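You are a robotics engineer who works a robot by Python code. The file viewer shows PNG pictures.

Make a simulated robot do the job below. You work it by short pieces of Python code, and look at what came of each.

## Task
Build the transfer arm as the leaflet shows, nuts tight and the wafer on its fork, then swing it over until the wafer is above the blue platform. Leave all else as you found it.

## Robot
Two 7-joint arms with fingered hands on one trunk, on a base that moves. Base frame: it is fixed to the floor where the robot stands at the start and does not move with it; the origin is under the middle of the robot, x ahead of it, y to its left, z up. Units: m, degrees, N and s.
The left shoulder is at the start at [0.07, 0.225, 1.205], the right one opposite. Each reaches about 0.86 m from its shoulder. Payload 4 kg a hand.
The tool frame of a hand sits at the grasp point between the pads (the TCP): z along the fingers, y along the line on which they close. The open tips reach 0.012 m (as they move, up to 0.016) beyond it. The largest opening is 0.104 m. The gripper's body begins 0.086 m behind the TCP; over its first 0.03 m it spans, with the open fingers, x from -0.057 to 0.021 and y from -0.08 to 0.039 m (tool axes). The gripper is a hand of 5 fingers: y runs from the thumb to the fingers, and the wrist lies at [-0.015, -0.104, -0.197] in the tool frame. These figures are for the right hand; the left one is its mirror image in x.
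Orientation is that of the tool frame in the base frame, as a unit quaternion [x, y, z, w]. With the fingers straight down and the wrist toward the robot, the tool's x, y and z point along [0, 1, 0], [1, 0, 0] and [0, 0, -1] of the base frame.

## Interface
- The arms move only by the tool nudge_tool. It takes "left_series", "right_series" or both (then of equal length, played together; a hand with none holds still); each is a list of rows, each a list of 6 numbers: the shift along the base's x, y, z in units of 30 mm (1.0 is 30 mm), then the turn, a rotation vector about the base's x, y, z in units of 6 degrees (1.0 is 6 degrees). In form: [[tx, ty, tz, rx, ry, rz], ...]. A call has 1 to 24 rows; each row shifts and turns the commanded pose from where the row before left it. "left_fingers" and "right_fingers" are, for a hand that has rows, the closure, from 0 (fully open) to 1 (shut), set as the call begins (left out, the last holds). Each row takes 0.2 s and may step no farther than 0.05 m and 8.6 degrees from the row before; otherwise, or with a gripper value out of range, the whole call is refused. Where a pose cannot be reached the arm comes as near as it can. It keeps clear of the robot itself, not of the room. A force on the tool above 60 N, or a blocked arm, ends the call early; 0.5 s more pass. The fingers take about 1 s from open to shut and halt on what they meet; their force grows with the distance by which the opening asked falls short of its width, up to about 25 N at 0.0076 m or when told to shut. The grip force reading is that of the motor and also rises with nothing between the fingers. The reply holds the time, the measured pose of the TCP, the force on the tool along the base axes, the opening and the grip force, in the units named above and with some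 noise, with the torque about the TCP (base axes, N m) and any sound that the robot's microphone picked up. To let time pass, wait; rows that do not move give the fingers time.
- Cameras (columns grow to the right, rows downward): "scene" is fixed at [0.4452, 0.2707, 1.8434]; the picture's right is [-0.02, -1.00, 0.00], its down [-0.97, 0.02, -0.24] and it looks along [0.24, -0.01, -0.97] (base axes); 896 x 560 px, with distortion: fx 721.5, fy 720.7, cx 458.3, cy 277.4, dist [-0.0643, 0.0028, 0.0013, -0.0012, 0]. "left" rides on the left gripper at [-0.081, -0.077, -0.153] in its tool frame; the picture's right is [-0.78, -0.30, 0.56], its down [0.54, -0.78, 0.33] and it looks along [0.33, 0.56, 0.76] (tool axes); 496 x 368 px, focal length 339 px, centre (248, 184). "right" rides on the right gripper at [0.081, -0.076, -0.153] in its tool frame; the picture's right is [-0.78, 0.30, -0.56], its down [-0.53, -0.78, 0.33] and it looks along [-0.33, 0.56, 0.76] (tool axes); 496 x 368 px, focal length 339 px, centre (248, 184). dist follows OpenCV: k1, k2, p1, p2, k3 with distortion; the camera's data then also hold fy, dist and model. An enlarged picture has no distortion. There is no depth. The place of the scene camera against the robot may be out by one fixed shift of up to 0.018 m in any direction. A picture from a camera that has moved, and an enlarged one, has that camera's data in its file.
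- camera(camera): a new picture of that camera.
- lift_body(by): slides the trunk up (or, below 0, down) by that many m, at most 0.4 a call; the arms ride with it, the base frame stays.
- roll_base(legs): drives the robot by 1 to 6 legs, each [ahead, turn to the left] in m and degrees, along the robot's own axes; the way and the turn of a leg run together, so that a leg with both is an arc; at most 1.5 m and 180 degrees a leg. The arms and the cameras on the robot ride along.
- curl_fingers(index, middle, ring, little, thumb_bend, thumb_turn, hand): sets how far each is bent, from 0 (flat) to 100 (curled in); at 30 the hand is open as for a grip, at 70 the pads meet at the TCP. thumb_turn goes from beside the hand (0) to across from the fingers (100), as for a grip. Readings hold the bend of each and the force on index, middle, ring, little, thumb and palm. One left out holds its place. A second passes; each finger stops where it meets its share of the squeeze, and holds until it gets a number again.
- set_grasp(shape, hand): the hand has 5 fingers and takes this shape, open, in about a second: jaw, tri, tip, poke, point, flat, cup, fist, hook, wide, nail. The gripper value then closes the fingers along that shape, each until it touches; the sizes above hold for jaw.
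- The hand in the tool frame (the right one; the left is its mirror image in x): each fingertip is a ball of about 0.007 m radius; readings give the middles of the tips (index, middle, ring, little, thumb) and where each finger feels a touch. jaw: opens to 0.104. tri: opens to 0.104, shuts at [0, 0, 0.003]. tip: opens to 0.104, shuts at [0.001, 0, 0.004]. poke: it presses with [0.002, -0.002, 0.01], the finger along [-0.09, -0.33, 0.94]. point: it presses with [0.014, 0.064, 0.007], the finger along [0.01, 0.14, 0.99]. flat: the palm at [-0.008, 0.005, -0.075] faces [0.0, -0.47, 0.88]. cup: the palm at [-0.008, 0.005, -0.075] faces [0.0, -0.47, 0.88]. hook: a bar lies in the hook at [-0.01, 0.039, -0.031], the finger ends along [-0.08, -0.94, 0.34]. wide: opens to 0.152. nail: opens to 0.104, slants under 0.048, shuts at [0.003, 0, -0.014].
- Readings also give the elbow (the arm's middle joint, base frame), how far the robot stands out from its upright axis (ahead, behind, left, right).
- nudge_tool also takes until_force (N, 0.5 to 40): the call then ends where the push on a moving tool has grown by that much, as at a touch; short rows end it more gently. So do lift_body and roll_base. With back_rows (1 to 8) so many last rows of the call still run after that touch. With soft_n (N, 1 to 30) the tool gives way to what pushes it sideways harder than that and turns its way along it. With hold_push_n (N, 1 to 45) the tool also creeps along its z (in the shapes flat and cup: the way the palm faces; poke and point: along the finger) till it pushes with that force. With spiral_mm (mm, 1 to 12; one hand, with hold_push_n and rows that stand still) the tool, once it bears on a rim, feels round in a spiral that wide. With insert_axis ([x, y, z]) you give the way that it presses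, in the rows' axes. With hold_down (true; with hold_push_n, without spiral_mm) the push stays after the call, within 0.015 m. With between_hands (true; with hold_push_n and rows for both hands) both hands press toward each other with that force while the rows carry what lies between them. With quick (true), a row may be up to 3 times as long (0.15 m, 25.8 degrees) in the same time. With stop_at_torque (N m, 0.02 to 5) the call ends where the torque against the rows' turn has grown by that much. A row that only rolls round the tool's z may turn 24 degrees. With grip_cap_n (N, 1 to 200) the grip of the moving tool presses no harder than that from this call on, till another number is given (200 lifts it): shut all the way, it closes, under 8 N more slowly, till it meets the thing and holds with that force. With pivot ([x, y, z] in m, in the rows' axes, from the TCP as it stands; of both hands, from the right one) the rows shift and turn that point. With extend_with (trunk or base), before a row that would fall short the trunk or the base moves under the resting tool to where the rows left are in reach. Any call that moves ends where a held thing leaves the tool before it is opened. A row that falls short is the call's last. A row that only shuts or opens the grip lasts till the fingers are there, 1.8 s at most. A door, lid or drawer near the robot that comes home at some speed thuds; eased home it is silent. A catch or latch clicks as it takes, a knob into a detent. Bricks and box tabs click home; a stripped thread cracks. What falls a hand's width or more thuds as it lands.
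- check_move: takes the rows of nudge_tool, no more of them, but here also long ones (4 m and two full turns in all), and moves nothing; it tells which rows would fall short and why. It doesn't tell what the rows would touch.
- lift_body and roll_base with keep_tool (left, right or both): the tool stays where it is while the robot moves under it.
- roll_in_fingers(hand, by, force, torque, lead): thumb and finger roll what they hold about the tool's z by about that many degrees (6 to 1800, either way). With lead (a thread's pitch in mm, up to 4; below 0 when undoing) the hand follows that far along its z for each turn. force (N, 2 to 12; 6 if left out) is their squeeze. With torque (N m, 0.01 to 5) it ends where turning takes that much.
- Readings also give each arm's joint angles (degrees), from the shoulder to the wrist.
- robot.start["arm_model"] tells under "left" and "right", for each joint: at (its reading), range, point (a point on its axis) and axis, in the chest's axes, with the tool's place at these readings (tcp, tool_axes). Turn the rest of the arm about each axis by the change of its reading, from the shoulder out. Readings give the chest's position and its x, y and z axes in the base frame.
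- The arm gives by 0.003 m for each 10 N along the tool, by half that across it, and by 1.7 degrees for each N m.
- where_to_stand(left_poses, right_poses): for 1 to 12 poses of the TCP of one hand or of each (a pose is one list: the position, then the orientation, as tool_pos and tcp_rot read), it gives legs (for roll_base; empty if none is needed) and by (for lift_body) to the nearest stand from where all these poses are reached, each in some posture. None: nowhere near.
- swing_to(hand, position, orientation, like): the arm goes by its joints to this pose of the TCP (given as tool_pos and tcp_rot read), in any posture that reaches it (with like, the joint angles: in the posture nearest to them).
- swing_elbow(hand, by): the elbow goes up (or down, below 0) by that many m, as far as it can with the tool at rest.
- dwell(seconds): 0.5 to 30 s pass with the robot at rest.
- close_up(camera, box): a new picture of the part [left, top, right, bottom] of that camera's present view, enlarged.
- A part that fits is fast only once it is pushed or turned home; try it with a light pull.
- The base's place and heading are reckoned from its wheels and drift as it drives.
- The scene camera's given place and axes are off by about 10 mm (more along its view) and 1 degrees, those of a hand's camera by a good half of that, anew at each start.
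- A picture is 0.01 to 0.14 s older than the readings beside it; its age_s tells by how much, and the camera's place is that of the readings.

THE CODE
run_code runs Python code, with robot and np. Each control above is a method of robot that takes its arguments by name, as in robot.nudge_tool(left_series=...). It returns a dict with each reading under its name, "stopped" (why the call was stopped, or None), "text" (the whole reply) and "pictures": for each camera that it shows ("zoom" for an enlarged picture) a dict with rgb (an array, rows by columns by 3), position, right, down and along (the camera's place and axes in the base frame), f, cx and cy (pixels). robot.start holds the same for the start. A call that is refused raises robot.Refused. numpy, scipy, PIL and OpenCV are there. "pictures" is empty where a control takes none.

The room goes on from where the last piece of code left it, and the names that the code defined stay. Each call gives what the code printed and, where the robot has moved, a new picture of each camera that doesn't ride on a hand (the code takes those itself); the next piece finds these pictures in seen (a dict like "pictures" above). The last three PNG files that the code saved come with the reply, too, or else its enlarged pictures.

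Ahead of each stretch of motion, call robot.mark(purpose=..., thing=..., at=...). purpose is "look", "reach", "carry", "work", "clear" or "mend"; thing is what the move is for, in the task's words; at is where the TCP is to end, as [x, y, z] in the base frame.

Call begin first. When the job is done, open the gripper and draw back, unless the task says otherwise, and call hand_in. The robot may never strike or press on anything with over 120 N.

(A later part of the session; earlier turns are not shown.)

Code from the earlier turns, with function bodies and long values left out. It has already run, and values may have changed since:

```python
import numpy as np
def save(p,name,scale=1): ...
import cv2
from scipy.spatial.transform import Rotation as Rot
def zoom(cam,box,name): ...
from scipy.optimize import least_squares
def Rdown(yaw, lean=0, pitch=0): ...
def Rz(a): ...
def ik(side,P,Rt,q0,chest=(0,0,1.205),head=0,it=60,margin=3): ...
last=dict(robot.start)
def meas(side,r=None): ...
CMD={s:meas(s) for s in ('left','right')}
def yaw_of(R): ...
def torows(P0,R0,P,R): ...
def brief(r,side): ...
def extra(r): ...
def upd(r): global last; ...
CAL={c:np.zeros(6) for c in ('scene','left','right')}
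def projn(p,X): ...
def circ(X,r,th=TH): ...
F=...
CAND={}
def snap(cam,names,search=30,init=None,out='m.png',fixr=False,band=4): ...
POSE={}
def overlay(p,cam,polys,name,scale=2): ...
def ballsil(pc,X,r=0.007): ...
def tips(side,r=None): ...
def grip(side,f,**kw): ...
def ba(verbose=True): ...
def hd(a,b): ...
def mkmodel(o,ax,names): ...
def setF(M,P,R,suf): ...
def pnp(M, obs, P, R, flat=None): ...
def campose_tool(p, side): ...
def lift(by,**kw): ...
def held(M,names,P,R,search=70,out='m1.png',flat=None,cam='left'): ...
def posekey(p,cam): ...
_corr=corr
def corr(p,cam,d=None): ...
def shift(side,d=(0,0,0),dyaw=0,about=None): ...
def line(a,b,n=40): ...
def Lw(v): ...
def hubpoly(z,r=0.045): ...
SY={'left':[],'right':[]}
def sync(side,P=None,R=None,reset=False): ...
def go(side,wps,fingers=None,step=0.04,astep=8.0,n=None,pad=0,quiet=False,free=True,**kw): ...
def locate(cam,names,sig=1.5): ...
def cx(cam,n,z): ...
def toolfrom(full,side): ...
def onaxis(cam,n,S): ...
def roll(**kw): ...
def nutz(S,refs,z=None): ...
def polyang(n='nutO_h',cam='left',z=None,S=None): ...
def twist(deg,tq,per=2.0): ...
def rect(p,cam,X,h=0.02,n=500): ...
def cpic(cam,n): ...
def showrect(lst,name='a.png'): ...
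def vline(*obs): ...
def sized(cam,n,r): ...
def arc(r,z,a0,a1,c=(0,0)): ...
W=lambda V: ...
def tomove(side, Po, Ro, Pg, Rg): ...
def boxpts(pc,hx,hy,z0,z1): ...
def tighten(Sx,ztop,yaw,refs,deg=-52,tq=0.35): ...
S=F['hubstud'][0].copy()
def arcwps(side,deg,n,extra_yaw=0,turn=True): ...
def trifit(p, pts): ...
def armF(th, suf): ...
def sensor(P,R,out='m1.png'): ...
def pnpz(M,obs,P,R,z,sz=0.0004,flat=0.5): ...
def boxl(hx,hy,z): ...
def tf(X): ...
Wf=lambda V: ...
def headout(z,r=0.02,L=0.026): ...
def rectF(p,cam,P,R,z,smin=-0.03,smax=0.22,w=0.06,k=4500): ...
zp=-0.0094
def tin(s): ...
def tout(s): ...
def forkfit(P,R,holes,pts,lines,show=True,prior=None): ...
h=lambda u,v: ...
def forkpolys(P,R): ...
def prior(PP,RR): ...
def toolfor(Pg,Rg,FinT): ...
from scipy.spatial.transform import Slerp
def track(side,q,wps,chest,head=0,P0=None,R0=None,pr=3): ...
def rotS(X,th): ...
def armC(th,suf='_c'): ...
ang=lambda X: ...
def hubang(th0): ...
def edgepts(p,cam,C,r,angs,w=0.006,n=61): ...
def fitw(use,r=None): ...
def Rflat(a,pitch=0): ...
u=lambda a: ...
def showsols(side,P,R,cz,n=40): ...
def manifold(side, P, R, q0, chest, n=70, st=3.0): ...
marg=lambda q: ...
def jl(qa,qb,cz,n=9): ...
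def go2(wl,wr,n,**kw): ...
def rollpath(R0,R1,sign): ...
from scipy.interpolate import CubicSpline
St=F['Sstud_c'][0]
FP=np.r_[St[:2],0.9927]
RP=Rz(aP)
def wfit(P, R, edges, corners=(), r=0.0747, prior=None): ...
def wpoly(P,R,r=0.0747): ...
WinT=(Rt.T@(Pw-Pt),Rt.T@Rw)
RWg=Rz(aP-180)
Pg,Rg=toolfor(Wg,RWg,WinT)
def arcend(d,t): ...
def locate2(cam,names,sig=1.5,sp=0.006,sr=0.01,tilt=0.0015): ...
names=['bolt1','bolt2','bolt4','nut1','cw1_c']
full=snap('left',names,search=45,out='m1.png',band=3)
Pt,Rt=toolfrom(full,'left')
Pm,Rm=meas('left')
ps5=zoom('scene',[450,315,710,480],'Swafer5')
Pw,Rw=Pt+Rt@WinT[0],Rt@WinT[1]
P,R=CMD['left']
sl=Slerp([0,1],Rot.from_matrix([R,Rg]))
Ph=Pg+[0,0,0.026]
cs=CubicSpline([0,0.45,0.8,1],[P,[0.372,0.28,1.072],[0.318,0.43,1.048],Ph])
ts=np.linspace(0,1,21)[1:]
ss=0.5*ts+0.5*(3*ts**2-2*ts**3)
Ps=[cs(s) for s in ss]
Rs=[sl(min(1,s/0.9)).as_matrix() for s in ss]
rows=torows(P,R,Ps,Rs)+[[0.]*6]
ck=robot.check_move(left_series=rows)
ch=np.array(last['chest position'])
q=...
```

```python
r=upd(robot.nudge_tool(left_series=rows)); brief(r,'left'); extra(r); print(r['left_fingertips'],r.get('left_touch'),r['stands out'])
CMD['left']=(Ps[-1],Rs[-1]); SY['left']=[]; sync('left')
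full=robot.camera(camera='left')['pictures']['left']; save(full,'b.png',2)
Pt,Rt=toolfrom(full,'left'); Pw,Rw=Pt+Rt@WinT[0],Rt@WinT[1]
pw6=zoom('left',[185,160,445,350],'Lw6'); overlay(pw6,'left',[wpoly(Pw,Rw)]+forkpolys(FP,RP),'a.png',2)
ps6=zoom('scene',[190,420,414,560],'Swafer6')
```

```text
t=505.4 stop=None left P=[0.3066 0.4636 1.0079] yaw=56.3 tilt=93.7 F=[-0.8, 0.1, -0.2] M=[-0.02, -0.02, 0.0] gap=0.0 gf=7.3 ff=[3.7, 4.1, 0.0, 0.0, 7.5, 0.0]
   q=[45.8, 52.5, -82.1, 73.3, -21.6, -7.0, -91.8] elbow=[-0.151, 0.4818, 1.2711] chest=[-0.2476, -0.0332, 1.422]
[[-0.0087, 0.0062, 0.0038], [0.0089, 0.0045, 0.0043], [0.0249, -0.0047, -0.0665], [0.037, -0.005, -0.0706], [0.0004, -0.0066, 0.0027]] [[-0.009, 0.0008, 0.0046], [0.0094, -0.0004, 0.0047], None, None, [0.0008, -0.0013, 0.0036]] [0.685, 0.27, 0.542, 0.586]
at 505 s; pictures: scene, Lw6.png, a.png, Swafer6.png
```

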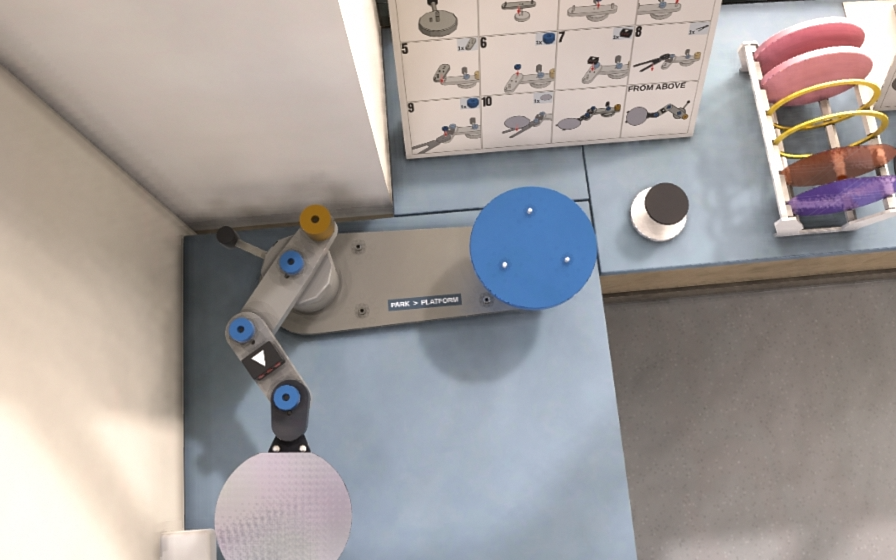

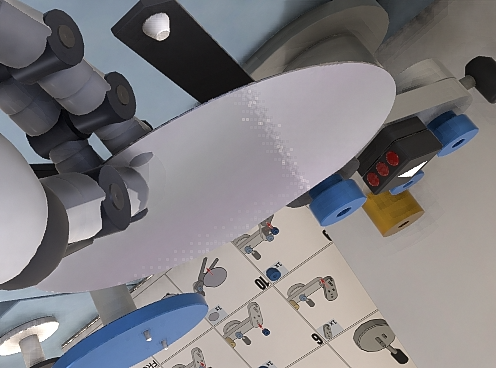

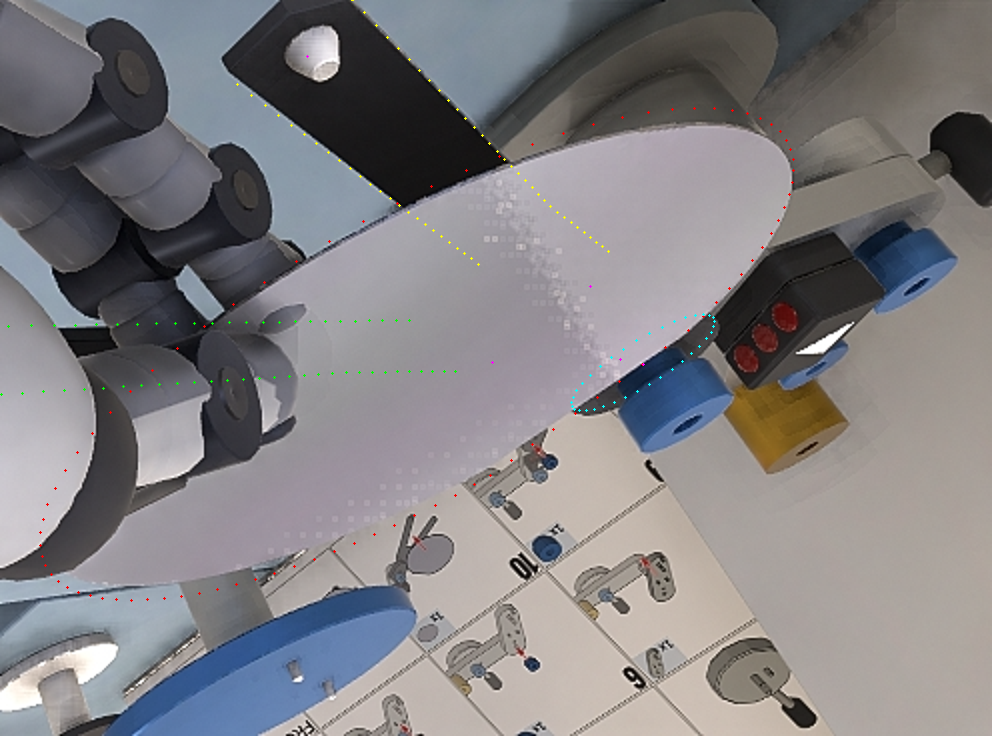

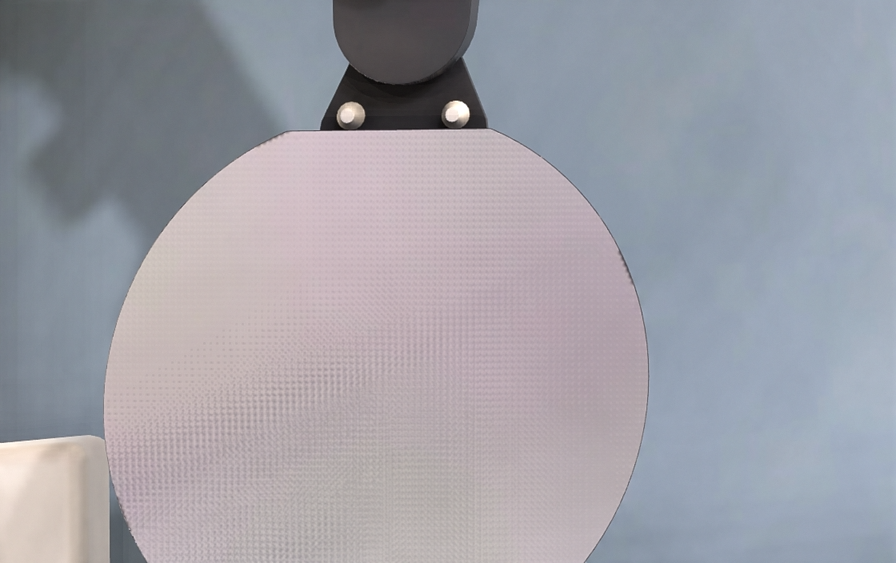

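```python
F['nut3_c']=[np.r_[St[:2],1.0098],0.0045]
names=['nut3_c','nut2_c','cw1_c']
full=snap('left',names,search=25,out='m1.png',band=2)
ptip=zoom('left',[230,150,310,210],'Ltip'); save(ptip,'b.png',2)
pw6=zoom('left',[185,160,445,350],'Lw6'); save(pw6,'a.png',2)
```

```text
at 505 s; pictures: b.png, Lw6.png, a.png
```

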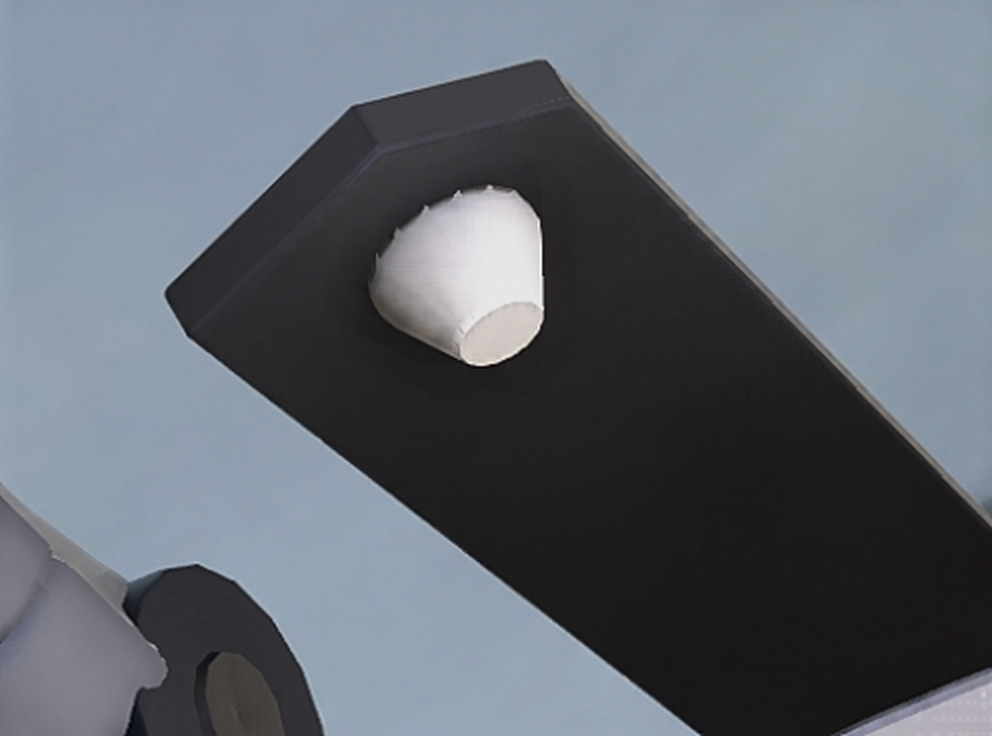

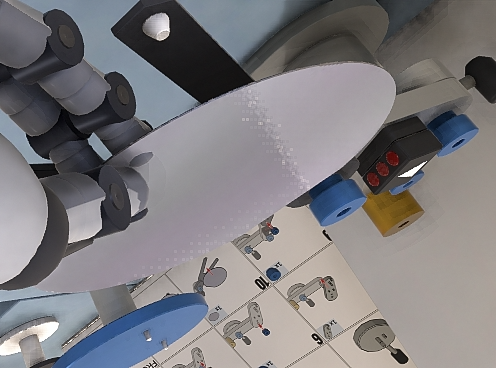

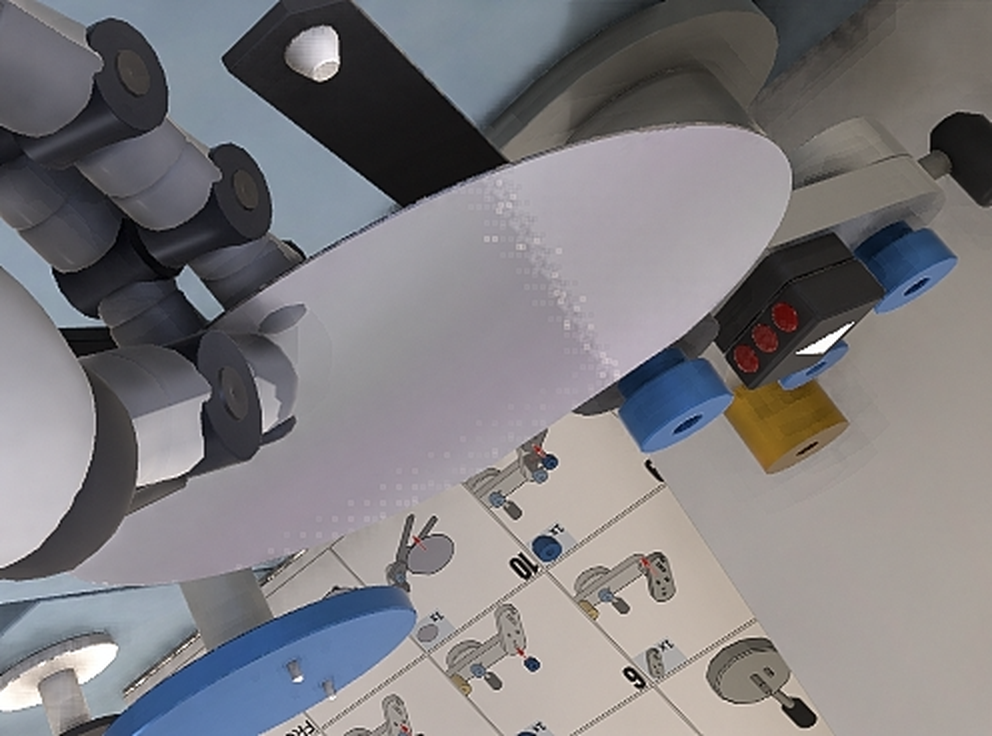

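```python
F['tipL']=[FP+RP@np.array([0.2030,-0.0408,zp]),0.004]
def man(name,p,uv): CAND[('left',name)]=dict(cam='left',name=name,p={k:v for k,v in p.items() if k!='rgb'},uv=np.array(uv))
print(posekey(ptip,'left')==posekey(pw6,'left'),posekey(full,'left')==posekey(pw6,'left'))
# bring the tip's pixel into the Lw6 picture through camera-frame rays
def repix(pa,uv,pb):
    d=np.array([(uv[0]-pa['cx'])/pa['f'],(uv[1]-pa['cy'])/pa['f'],1.]); Ra=np.c_[pa['right'],pa['down'],pa['along']]; Rb=np.c_[pb['right'],pb['down'],pb['along']]; c=Rb.T@Ra@d
    return np.array([pb['cx']+pb['f']*c[0]/c[2],pb['cy']+pb['f']*c[1]/c[2]])
print(repix(ptip,h(455,253),pw6)*2,repix(ptip,h(501,333),pw6)*2)
man('tipL',pw6,repix(ptip,h(455,253),pw6)); man('nut3_c',pw6,h(686,423)); man('nut2_c',pw6,h(916,286)); man('cw1_c',pw6,h(808,447)); man('nut1',pw6,h(815,367))
locate2('left',['tipL','nut3_c','nut2_c','cw1_c','nut1'],sig=0.7,sp=0.003,sr=0.005)
eL6=np.array([h(*q) for q in [(305,262),(360,233),(420,204),(500,170),(580,144),(660,127),(710,124),(755,133),(785,158),(792,190),(778,240),(740,290),(690,333),(470,478),(400,515),(320,550),(240,572),(170,583),(120,583),(90,578)]])
eS6=np.array([(104,403),(110,340),(135,270),(180,205),(235,160),(110,465),(133,535),(540,153),(590,202),(630,277),(648,365),(641,445),(615,515),(590,557)],float)
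Pw,Rw=wfit(Pw,Rw,[(pw6,'left',eL6,0.7),(ps6,'scene',eS6,1.5)],[(ps6,'scene',1,(289,131),2),(ps6,'scene',-1,(491,128),2)])
overlay(pw6,'left',[wpoly(Pw,Rw)]+forkpolys(FP,RP),'a.png',2); overlay(ps6,'scene',[wpoly(Pw,Rw)],'b.png',1)
print('wafer in fork',RP.T@(Pw-FP)); Pt,Rt=toolfrom(pw6,'left') if False else meas('left'); print(Pt,CMD['left'][0])
```

```text
True True
[311.5104  46.0038] [325.8146  70.8857]
locate2 res [-0.2 -0.1  1.1 -0.2 -0.7  0.3 -1.3 -0.4  0.8  0.2] shift mm [-2.3  0.7 -0.9] rot [ 0.01  0.04 -0.13]
wafer [0.375  0.4596 1.0072] ypr [-0.98 -0.29  1.9 ] res 0.76 sd [0.23 0.12 0.11] [0.1  0.13 0.36]
wafer in fork [0.1301 0.001  0.0145]
[0.3066 0.4636 1.0079] [0.3066 0.4636 1.0079]
at 505 s; pictures: a.png, b.png
```

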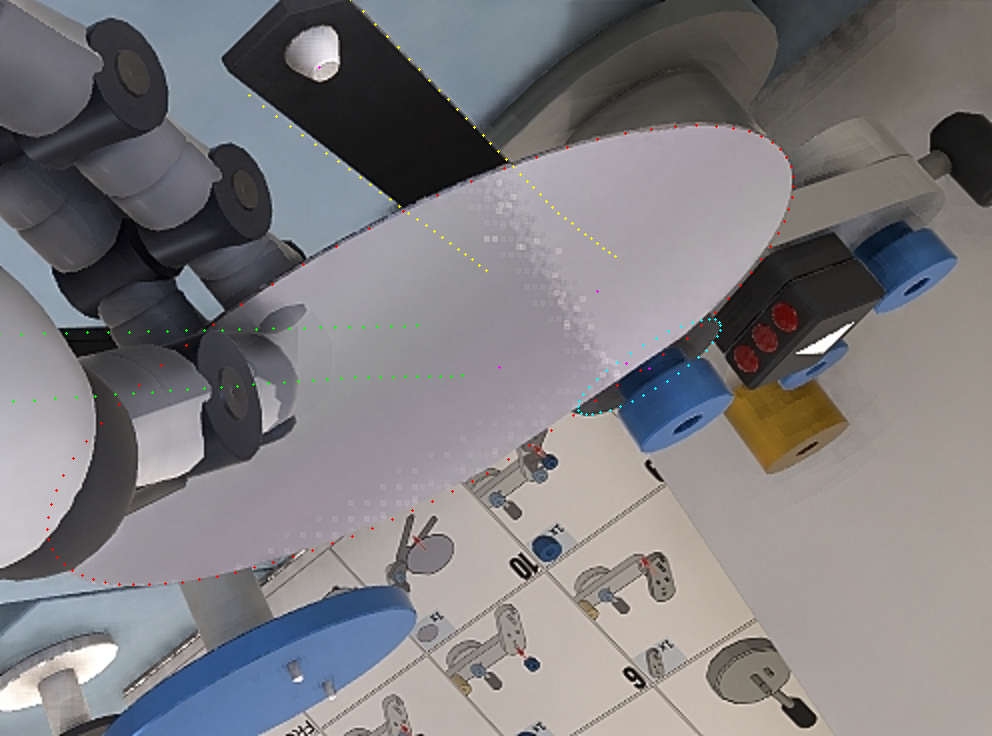

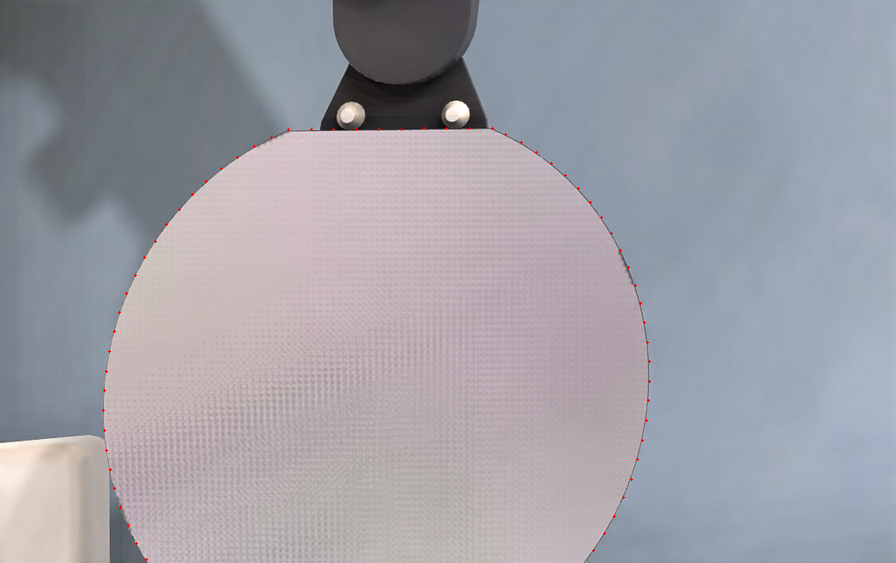

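```python
Wg=FP+RP@np.array([0.133,0,zp+0.0008])
P1,R1=tomove('left',Pw,Rw,Wg+[0,0,0.007],RWg); print(P1-CMD['left'][0])
Wrel=(CMD['left'][1].T@(Pw-CMD['left'][0]),CMD['left'][1].T@Rw)
r=go('left',[(P1,R1)],step=0.005,pad=1); print(r['left_fingertips'])
Pw,Rw=CMD['left'][0]+CMD['left'][1]@Wrel[0],CMD['left'][1]@Wrel[1]
ps7=zoom('scene',[190,420,414,560],'Swafer7'); overlay(ps7,'scene',[wpoly(Pw,Rw)],'b.png',1)
pw7=zoom('left',[185,160,445,350],'Lw7'); save(pw7,'a.png',2)
```

```text
[-0.003   0.0006 -0.0159]
t=506.7 stop=None left P=[0.3058 0.4652 0.9923] yaw=47.2 tilt=93.8 F=[-0.1, -0.4, -0.6] M=[0.04, 0.01, -0.01] gap=0.0 gf=7.5 ff=[3.8, 4.1, 0.0, 0.0, 7.6, 0.0]
   q=[41.9, 50.8, -77.3, 70.3, -23.5, -4.1, -91.0] elbow=[-0.1528, 0.4786, 1.2569] chest=[-0.2476, -0.033, 1.422]
   touch [[-0.0085, 0.0005, 0.0037], [0.0092, 0.0004, 0.0054], None, None, [0.0001, -0.001, 0.0042]]
[[-0.0087, 0.0062, 0.0038], [0.0089, 0.0045, 0.0043], [0.0249, -0.0047, -0.0665], [0.037, -0.005, -0.0706], [0.0004, -0.0066, 0.0027]]
at 507 s; pictures: scene, b.png, Lw7.png, a.png
```

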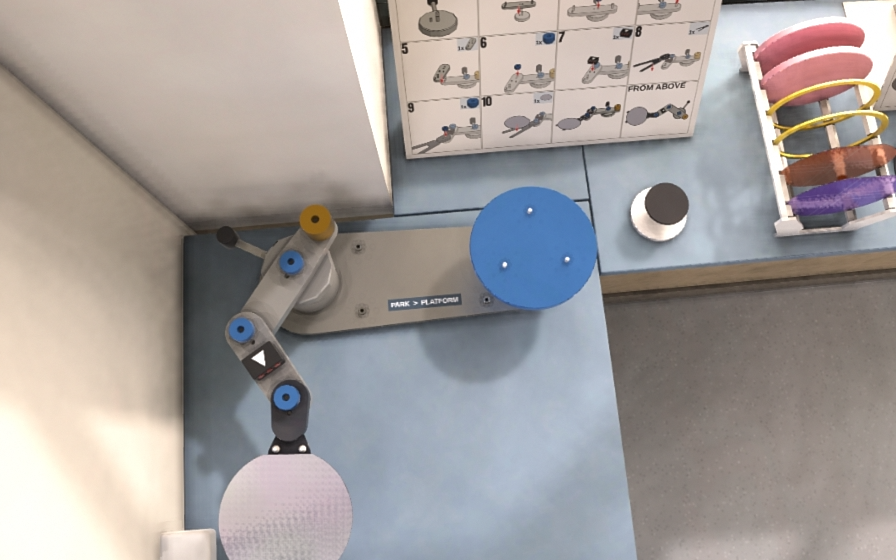

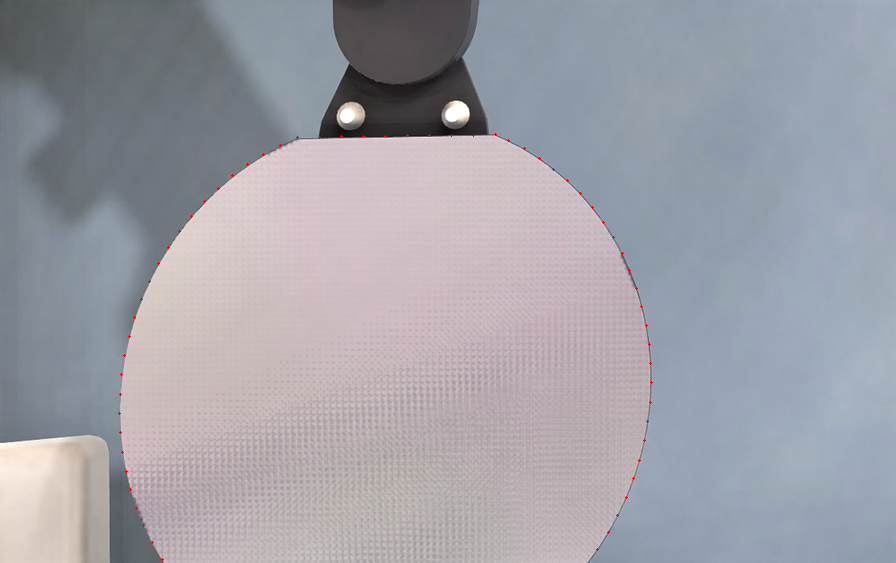

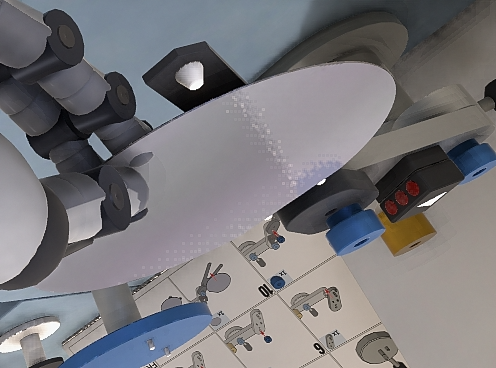

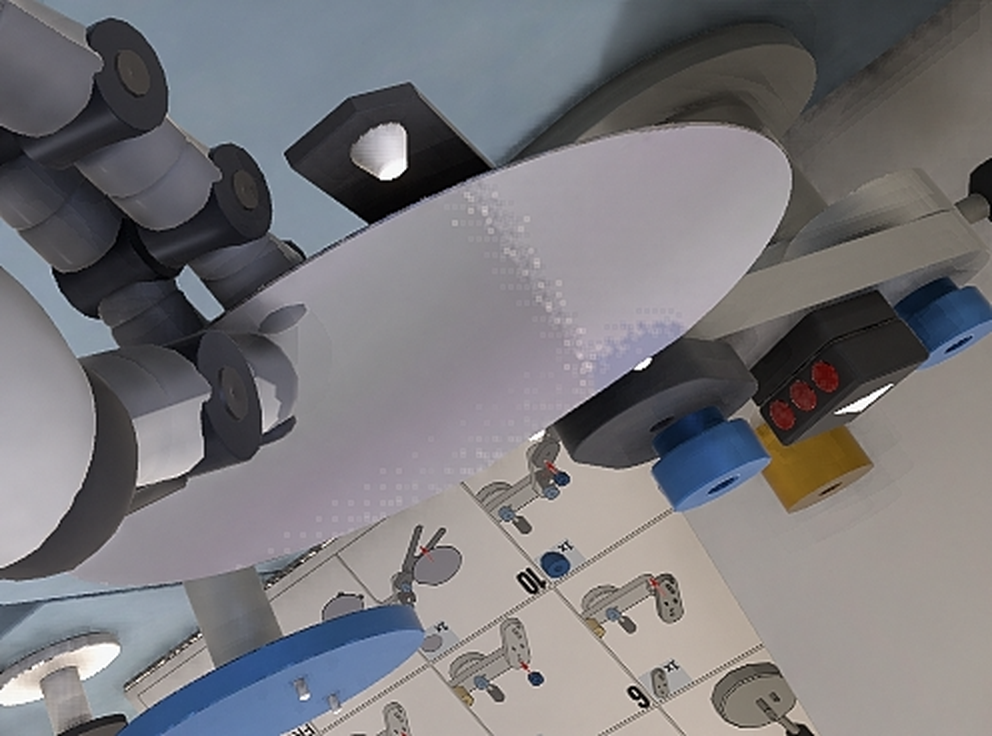

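```python
print(RP.T@(Pw-FP))
P,R=CMD['left']
r=go('left',[(P+[0,0,-0.0075],R)],step=0.0015,until_force=2.0,free=False); print(r['left_fingertips'])
ps8=zoom('scene',[190,420,414,560],'Swafer8'); overlay(ps8,'scene',[wpoly(Wg,RWg)],'b.png',1)
pw8=zoom('left',[185,160,445,350],'Lw8'); save(pw8,'a.png',2)
```

```text
[ 0.1319 -0.0005 -0.0013]
t=508.2 stop=None left P=[0.3056 0.4644 0.9853] yaw=47.3 tilt=93.8 F=[-0.7, -0.4, 2.0] M=[-0.01, 0.0, 0.01] gap=0.0 gf=7.3 ff=[2.2, 3.2, 0.1, 0.1, 7.0, 0.0]
   q=[40.1, 49.6, -75.0, 68.6, -24.8, -3.2, -91.4] elbow=[-0.1565, 0.4729, 1.2527] chest=[-0.2478, -0.0331, 1.422]
   touch [[-0.0094, 0.0009, 0.004], [0.0079, -0.0002, 0.0041], None, None, [0.0005, -0.0003, 0.0017]]
[[-0.0087, 0.0055, 0.0031], [0.0091, 0.002, 0.0043], [0.0264, -0.0041, -0.0656], [0.0362, -0.0052, -0.0696], [0.0001, -0.0042, 0.003]]
at 508 s; pictures: scene, b.png, Lw8.png, a.png
```

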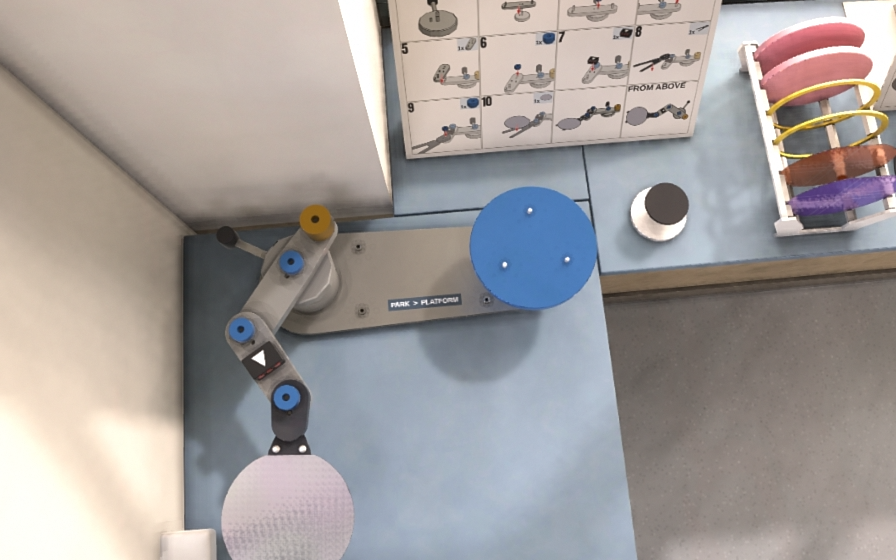

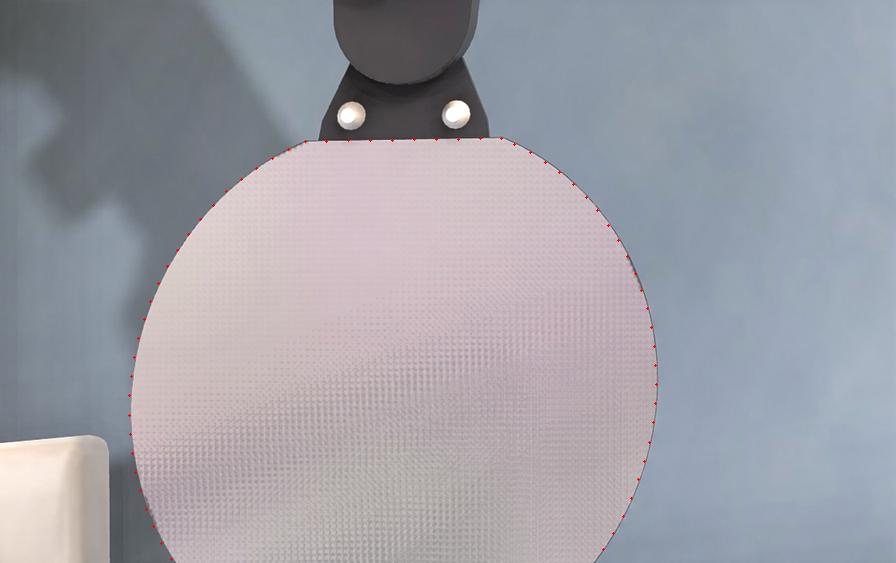

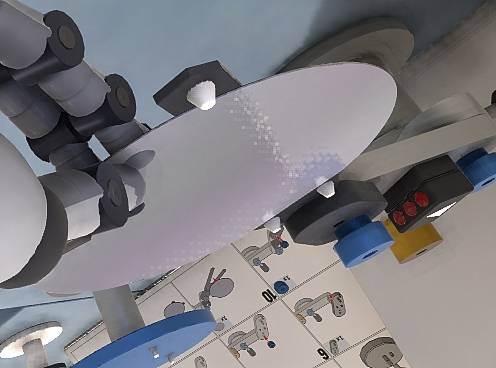

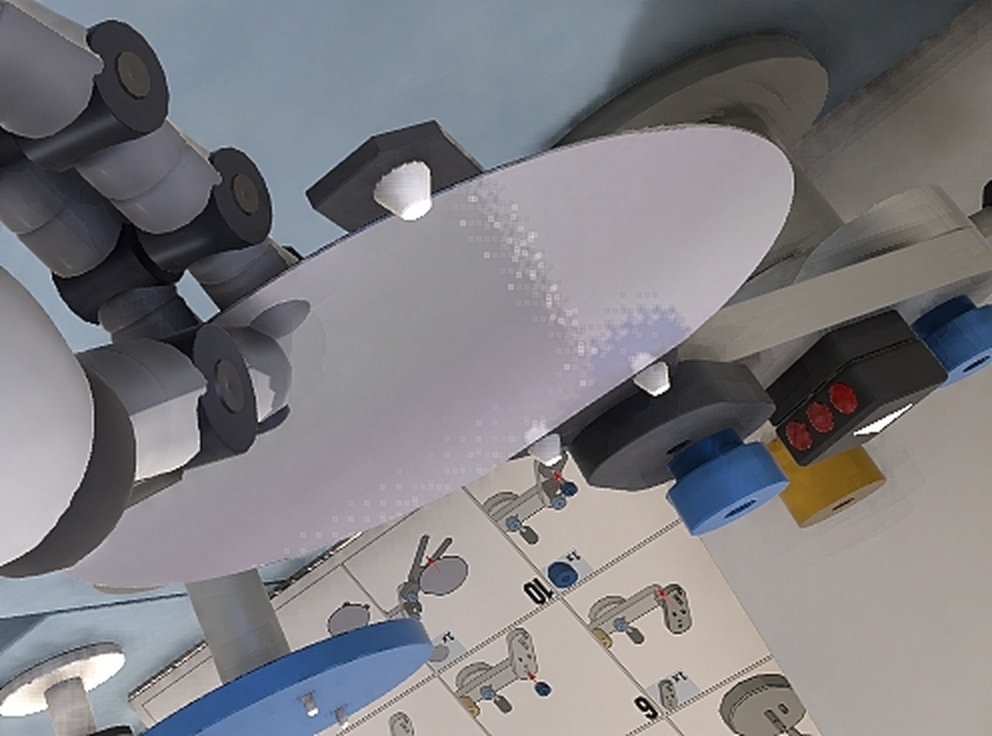

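```python
robot.mark(purpose='clear',thing='wafer',at=[0.262,0.467,0.985])
r=upd(robot.nudge_tool(left_series=[[0.]*6]*3,left_fingers=0.72)); brief(r,'left'); extra(r); print(r['left_fingertips'],r.get('left_touch'))
ps8=zoom('scene',[190,420,414,560],'Swafer9'); overlay(ps8,'scene',[wpoly(Wg,RWg)],'b.png',1)
pw8=zoom('left',[185,160,445,350],'Lw9'); save(pw8,'a.png',2)
```

```text
t=509.9 stop=None left P=[0.3035 0.4635 0.9842] yaw=47.3 tilt=93.7 F=[0.3, 0.0, 0.3] M=[-0.01, -0.01, -0.02] gap=0.0288 gf=0.1 ff=[0.0, 0.1, 0.0, 0.1, 0.1, 0.0]
   q=[40.1, 49.6, -74.9, 68.6, -24.8, -3.3, -91.4] elbow=[-0.1565, 0.4729, 1.2527] chest=[-0.2476, -0.0331, 1.422]
[[-0.0094, 0.0222, 0.0045], [0.0087, 0.0211, 0.004], [0.0245, -0.0067, -0.0563], [0.0368, -0.0076, -0.0616], [-0.0004, -0.0228, 0.0032]] None
at 510 s; pictures: scene, b.png, Lw9.png, a.png
```

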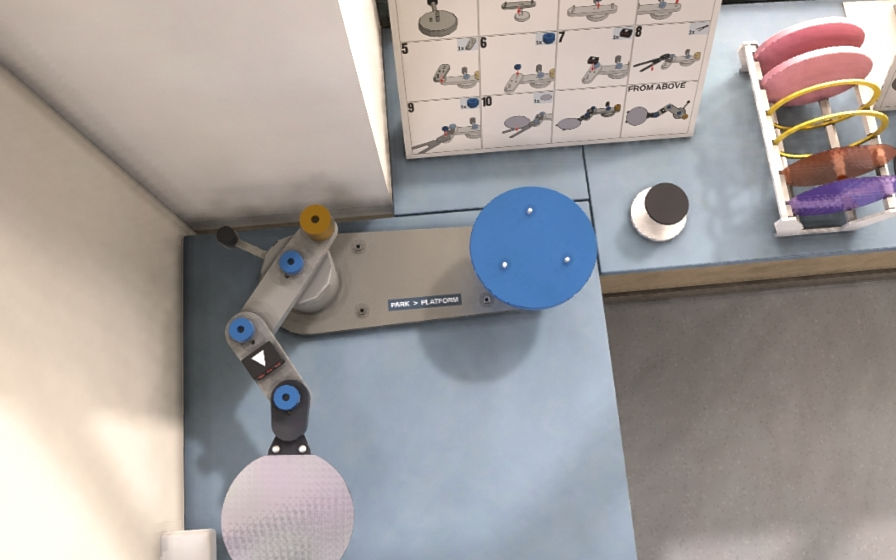

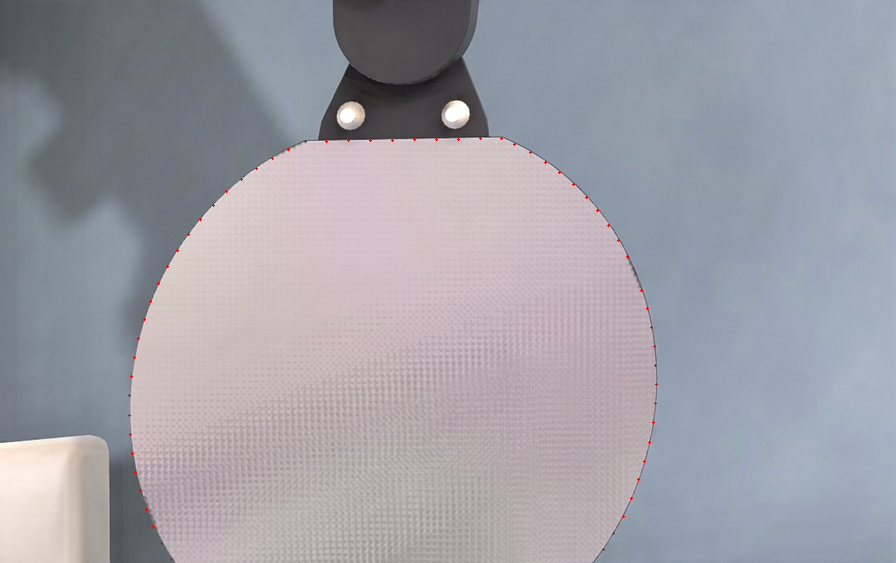

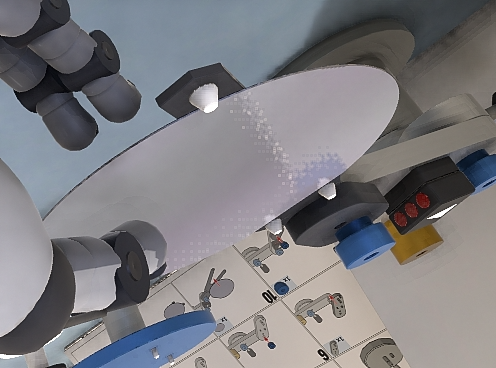

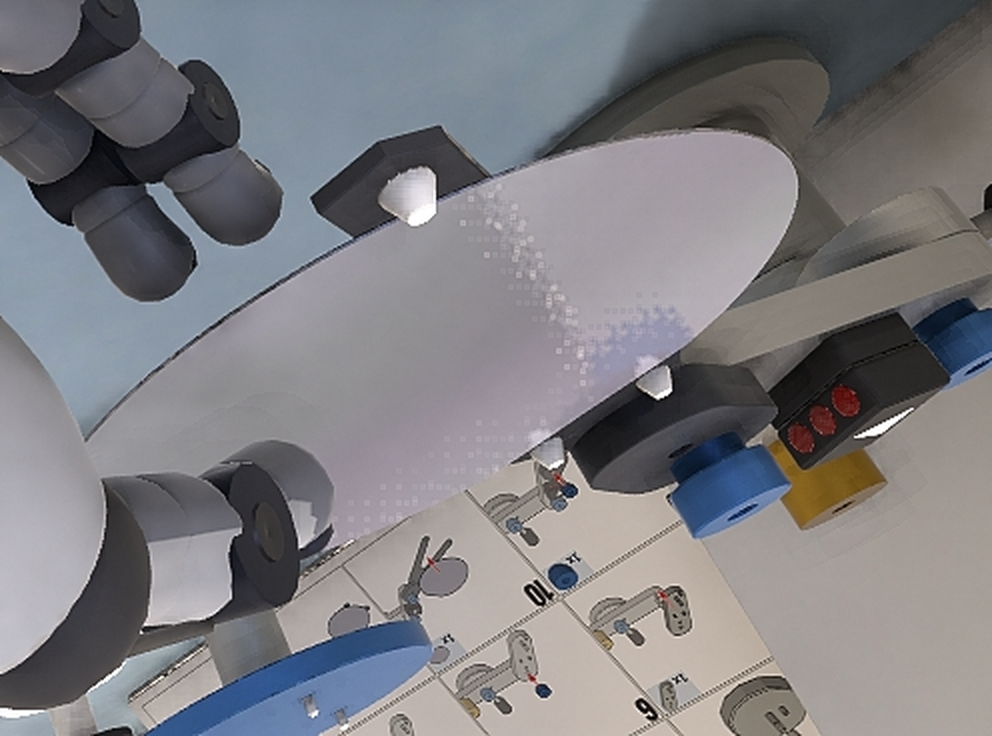

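```python
pp_=zoom('scene',[445,180,625,315],'Splat2')
Cp=np.mean([F[n][0] for n in('pl1','pl2','pl3')],0); print(Cp)
def edgeb(p,cam,C,r,angs,w=0.004,n=61):
    pc=corr(p,cam); g=cv2.GaussianBlur(p['rgb'].astype(np.float32),(0,0),0.8); g=g[...,2]-g[...,0]; out=[]
    for a in angs:
        rr=np.linspace(r-w,r+w,n); uv=projn(pc,C+rr[:,None]*u(a)).astype(np.float32)
        s=cv2.remap(g,uv[:,0][None],uv[:,1][None],cv2.INTER_LINEAR)[0]; i=np.argmax(-(s[2:]-s[:-2]))+1; out.append(uv[i].astype(float))
    return np.array(out)
overlay(pp_,'scene',[circ(np.r_[Cp[:2],0.9605],0.08)],'a.png',1)
Wn=Wg.copy(); dth=(ang(Cp)-ang(Wn))%360; print('swing',dth,np.linalg.norm((Wn-S)[:2]) if len(S)==3 else '',np.linalg.norm(Cp[:2]-S[:2]))
P,R=CMD['left']; Rb=Rdown(10); f=rollpath(R,Rb,-1)
cs=CubicSpline([0,0.12,0.25,0.55,1],[P,P+[-0.022,0.002,0.001],P+[-0.046,0.002,0.008],[0.235,0.435,1.05],[0.215,0.385,1.085]],bc_type='natural')
N=30; ts=np.linspace(0,1,N+1)[1:]; w=lambda t:np.clip((t-0.2)/0.8,0,1)
Ps=[cs(t) for t in ts]; Rs=[f(w(t),min(1,1.3*w(t))) for t in ts]
q=np.array(last['left_joint angles']); ch=np.array(last['chest position'])
for i,(Pp,Rp) in enumerate(zip(Ps,Rs)):
    q,e,pts=ik('left',Pp,Rp,q,chest=ch,head=15.3)
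    if i%3==2: print(i,Pp.round(3),q.round(0),'%.4f'%e,'el',pts[3].round(2),'wr',pts[5].round(2),'cam',(Pp+Rp@[-0.081,-0.077,-0.153]).round(2))
rows=torows(P,R,Ps,Rs); print(np.linalg.norm(np.array(rows)[:,3:],axis=1).max()*6)
H=Rz(15.3); B=np.array([-0.2452,-0.0357,0]); P2=H.T@(Ps[-1]-B); R2=H.T@Rs[-1]; print('after the base is back',P2,yaw_of(R2))
G=np.r_[St[:2],1.008]; Cc=np.array([S[0],S[1],1.008])
o=track('left',q,[(G+[0,-0.02,0.04],Rdown(-10)),(G,Rdown(-10))]+[(Cc+Rz(a)@(G-Cc),Rdown(-10+a)) for a in np.linspace(0,dth,10)[1:]],(0,0,1.422),P0=P2,R0=R2,pr=3)
```

```text
[0.6892 0.1674 0.9678]
swing 92.91207008976116 0.2977471538054995 0.2980840709582306
roll -195.34693112305908 swing 38.37347936660593
2 [0.287 0.466 0.985] [ 37.  52. -73.  72. -26.  -4. -92.] 0.0002 el [-0.17  0.48  1.25] wr [0.08 0.46 1.08] cam [0.14 0.56 1.06]
5 [0.267 0.468 0.988] [ 34.  55. -70.  76. -27.  -5. -92.] 0.0002 el [-0.19  0.48  1.26] wr [0.06 0.46 1.08] cam [0.12 0.56 1.06]
8 [0.252 0.464 0.999] [ 46.  60. -86.  84.  -6.  -6. -79.] 0.0000 el [-0.19  0.5   1.3 ] wr [0.06 0.46 1.11] cam [0.09 0.55 1.06]
11 [0.243 0.455 1.019] [  60.   63. -100.   91.   15.   -8.  -69.] 0.0000 el [-0.18  0.52  1.34] wr [0.06 0.45 1.15] cam [0.07 0.52 1.06]
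14 [0.237 0.442 1.04 ] [  71.   65. -107.   97.   35.  -12.  -59.] 0.0000 el [-0.17  0.52  1.36] wr [0.07 0.44 1.19] cam [0.06 0.47 1.09]
17 [0.233 0.429 1.058] [  73.   65. -103.  101.   48.  -20.  -45.] 0.0000 el [-0.17  0.52  1.37] wr [0.08 0.43 1.23] cam [0.05 0.42 1.12]
20 [0.229 0.417 1.07 ] [ 71.  64. -96. 102.  52. -30. -24.] 0.0000 el [-0.17  0.52  1.37] wr [0.1  0.41 1.25] cam [0.07 0.37 1.16]
23 [0.224 0.406 1.078] [ 70.  62. -91. 102.  54. -40.  -2.] 0.0000 el [-0.16  0.52  1.36] wr [0.12 0.4  1.27] cam [0.09 0.33 1.19]
26 [0.22  0.395 1.082] [ 67.  62. -86. 104.  49. -46.  26.] 0.0000 el [-0.16  0.52  1.36] wr [0.11 0.39 1.28] cam [0.12 0.3  1.22]
29 [0.215 0.385 1.085] [ 63.  62. -82. 106.  45. -53.  52.] 0.0000 el [-0.16  0.51  1.35] wr [0.11 0.38 1.28] cam [0.15 0.29 1.24]
8.400231710828091
after the base is back [0.5549 0.2844 1.085 ] -5.3000000000000025
0 [0.55  0.297 1.085] q [ 63.  64. -82. 107.  46. -51.  50.] e 0.0000 elbow [0.214 0.514 1.352] wrist [0.447 0.322 1.282]
3 [0.524 0.362 1.078] q [ 62.  74. -83. 106.  53. -41.  40.] e 0.0000 elbow [0.167 0.537 1.372] wrist [0.422 0.39  1.276]
6 [0.509 0.412 1.063] q [ 60.  79. -85. 102.  61. -33.  28.] e 0.0000 elbow [0.141 0.545 1.383] wrist [0.408 0.443 1.26 ]
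9 [0.505 0.449 1.033] q [ 58.  79. -87.  95.  70. -25.  16.] e 0.0000 elbow [0.14  0.545 1.38 ] wrist [0.405 0.482 1.23 ]
12 [0.508 0.434 1.008] q [ 53.  76. -86.  96.  48. -28.  44.] e 0.0001 elbow [0.151 0.54  1.363] wrist [0.404 0.451 1.205]
15 [0.525 0.387 1.008] q [ 51.  68. -80. 101.  30. -49.  74.] e 0.0000 elbow [0.182 0.523 1.335] wrist [0.42  0.372 1.205]
18 [0.554 0.347 1.008] q [ 52.  56. -78.  97.  27. -69.  89.] e 0.0000 elbow [0.23  0.488 1.302] wrist [0.459 0.302 1.205]
21 [0.595 0.318 1.008] q [ 55.  43. -76.  85.  28. -82. 100.] e 0.0000 elbow [0.281 0.434 1.278] wrist [0.518 0.246 1.205]
24 [0.642 0.302 1.008] q [ 59.  28. -73.  64.  29. -89. 106.] e 0.0000 elbow [0.329 0.365 1.272] wrist [0.59  0.211 1.205]
27 [0.684 0.301 1.008] q [ 65.  13. -71.  33.  29. -86. 108.] e 0.0001 elbow [0.367 0.278 1.288] wrist [0.656 0.199 1.205]
at 510 s; pictures: Splat2.png, a.png
```

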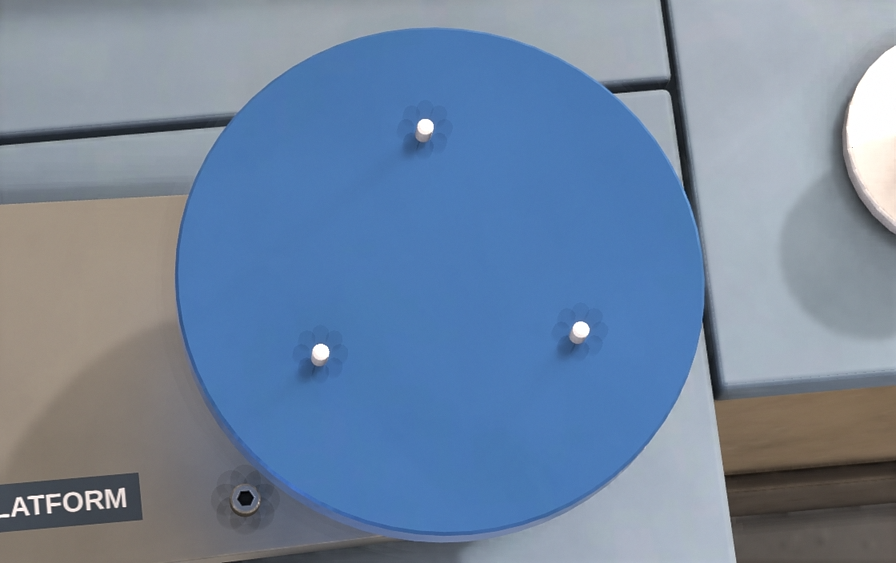

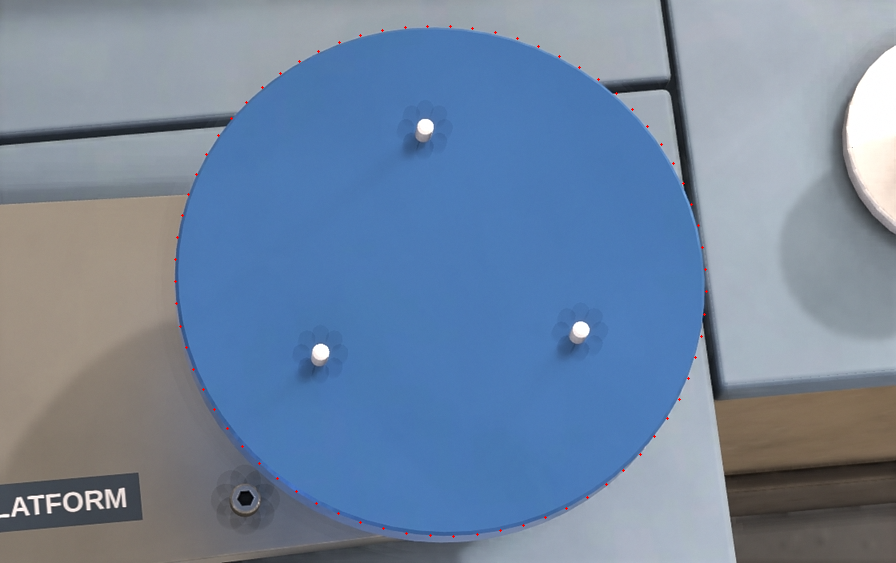

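```python
P,R=CMD['left']; Rb=Rdown(18); f=rollpath(R,Rb,-1)
cs=CubicSpline([0,0.1,0.2,0.42,0.7,1],[P,P+[-0.02,0.001,0.001],P+[-0.04,-0.003,0.004],[0.255,0.405,1.025],[0.268,0.345,1.06],[0.28,0.31,1.075]],bc_type='natural')
N=30; ts=np.linspace(0,1,N+1)[1:]; w=lambda t:np.clip((t-0.2)/0.8,0,1)
Ps=[cs(t) for t in ts]; Rs=[f(w(t)) for t in ts]
q=np.array(last['left_joint angles'])
for i,(Pp,Rp) in enumerate(zip(Ps,Rs)):
    q,e,pts=ik('left',Pp,Rp,q,chest=ch,head=15.3)
    if i%3==2: print(i,Pp.round(3),q.round(0),'%.4f'%e,'el',pts[3].round(2),'wr',pts[5].round(2),'cam',(Pp+Rp@[-0.081,-0.077,-0.153]).round(2))
rows=torows(P,R,Ps,Rs); print(np.linalg.norm(np.array(rows)[:,3:],axis=1).max()*6)
print(robot.check_move(left_series=rows[:24])['text'][-400:])
```

```text
roll -201.1022088381539 swing 38.85769192473976
2 [0.285 0.466 0.986] [ 37.  52. -73.  73. -26.  -4. -92.] 0.0002 el [-0.17  0.48  1.25] wr [0.08 0.46 1.08] cam [0.14 0.56 1.06]
5 [0.265 0.462 0.989] [ 34.  55. -71.  78. -27.  -6. -92.] 0.0001 el [-0.19  0.48  1.26] wr [0.06 0.46 1.08] cam [0.12 0.55 1.06]
8 [0.255 0.441 1.002] [ 42.  59. -81.  87.  -7. -10. -80.] 0.0000 el [-0.19  0.5   1.29] wr [0.06 0.44 1.11] cam [0.09 0.52 1.05]
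11 [0.255 0.411 1.021] [ 46.  60. -83.  95.  11. -16. -70.] 0.0000 el [-0.18  0.5   1.3 ] wr [0.07 0.4  1.14] cam [0.08 0.47 1.06]
14 [0.258 0.384 1.038] [ 45.  58. -77. 101.  21. -24. -55.] 0.0000 el [-0.18  0.5   1.29] wr [0.08 0.37 1.18] cam [0.07 0.41 1.07]
17 [0.263 0.362 1.051] [ 42.  55. -68. 103.  27. -33. -37.] 0.0000 el [-0.17  0.49  1.28] wr [0.1  0.35 1.2 ] cam [0.08 0.34 1.1 ]
20 [0.268 0.345 1.06 ] [ 39.  50. -59. 103.  28. -44. -18.] 0.0000 el [-0.16  0.47  1.25] wr [0.12 0.33 1.23] cam [0.1  0.29 1.13]
23 [0.273 0.331 1.067] [ 37.  44. -51. 103.  27. -55.   2.] 0.0000 el [-0.14  0.45  1.23] wr [0.14 0.32 1.24] cam [0.14 0.24 1.16]
26 [0.276 0.32  1.071] [ 36.  37. -45. 101.  25. -67.  22.] 0.0000 el [-0.12  0.43  1.21] wr [0.16 0.3  1.26] cam [0.18 0.22 1.2 ]
29 [0.28  0.31  1.075] [ 36.  30. -39.  98.  22. -79.  41.] 0.0000 el [-0.1  0.4  1.2] wr [0.18 0.29 1.27] cam [0.23 0.21 1.23]
8.533972802260696
every row is in reach
left fingertips at the last pose, as now bent (base frame): [[0.29, 0.316, 1.06], [0.295, 0.331, 1.068], [0.262, 0.334, 1.127], [0.264, 0.341, 1.138], [0.253, 0.343, 1.063]]
at 510 s; pictures: scene
```

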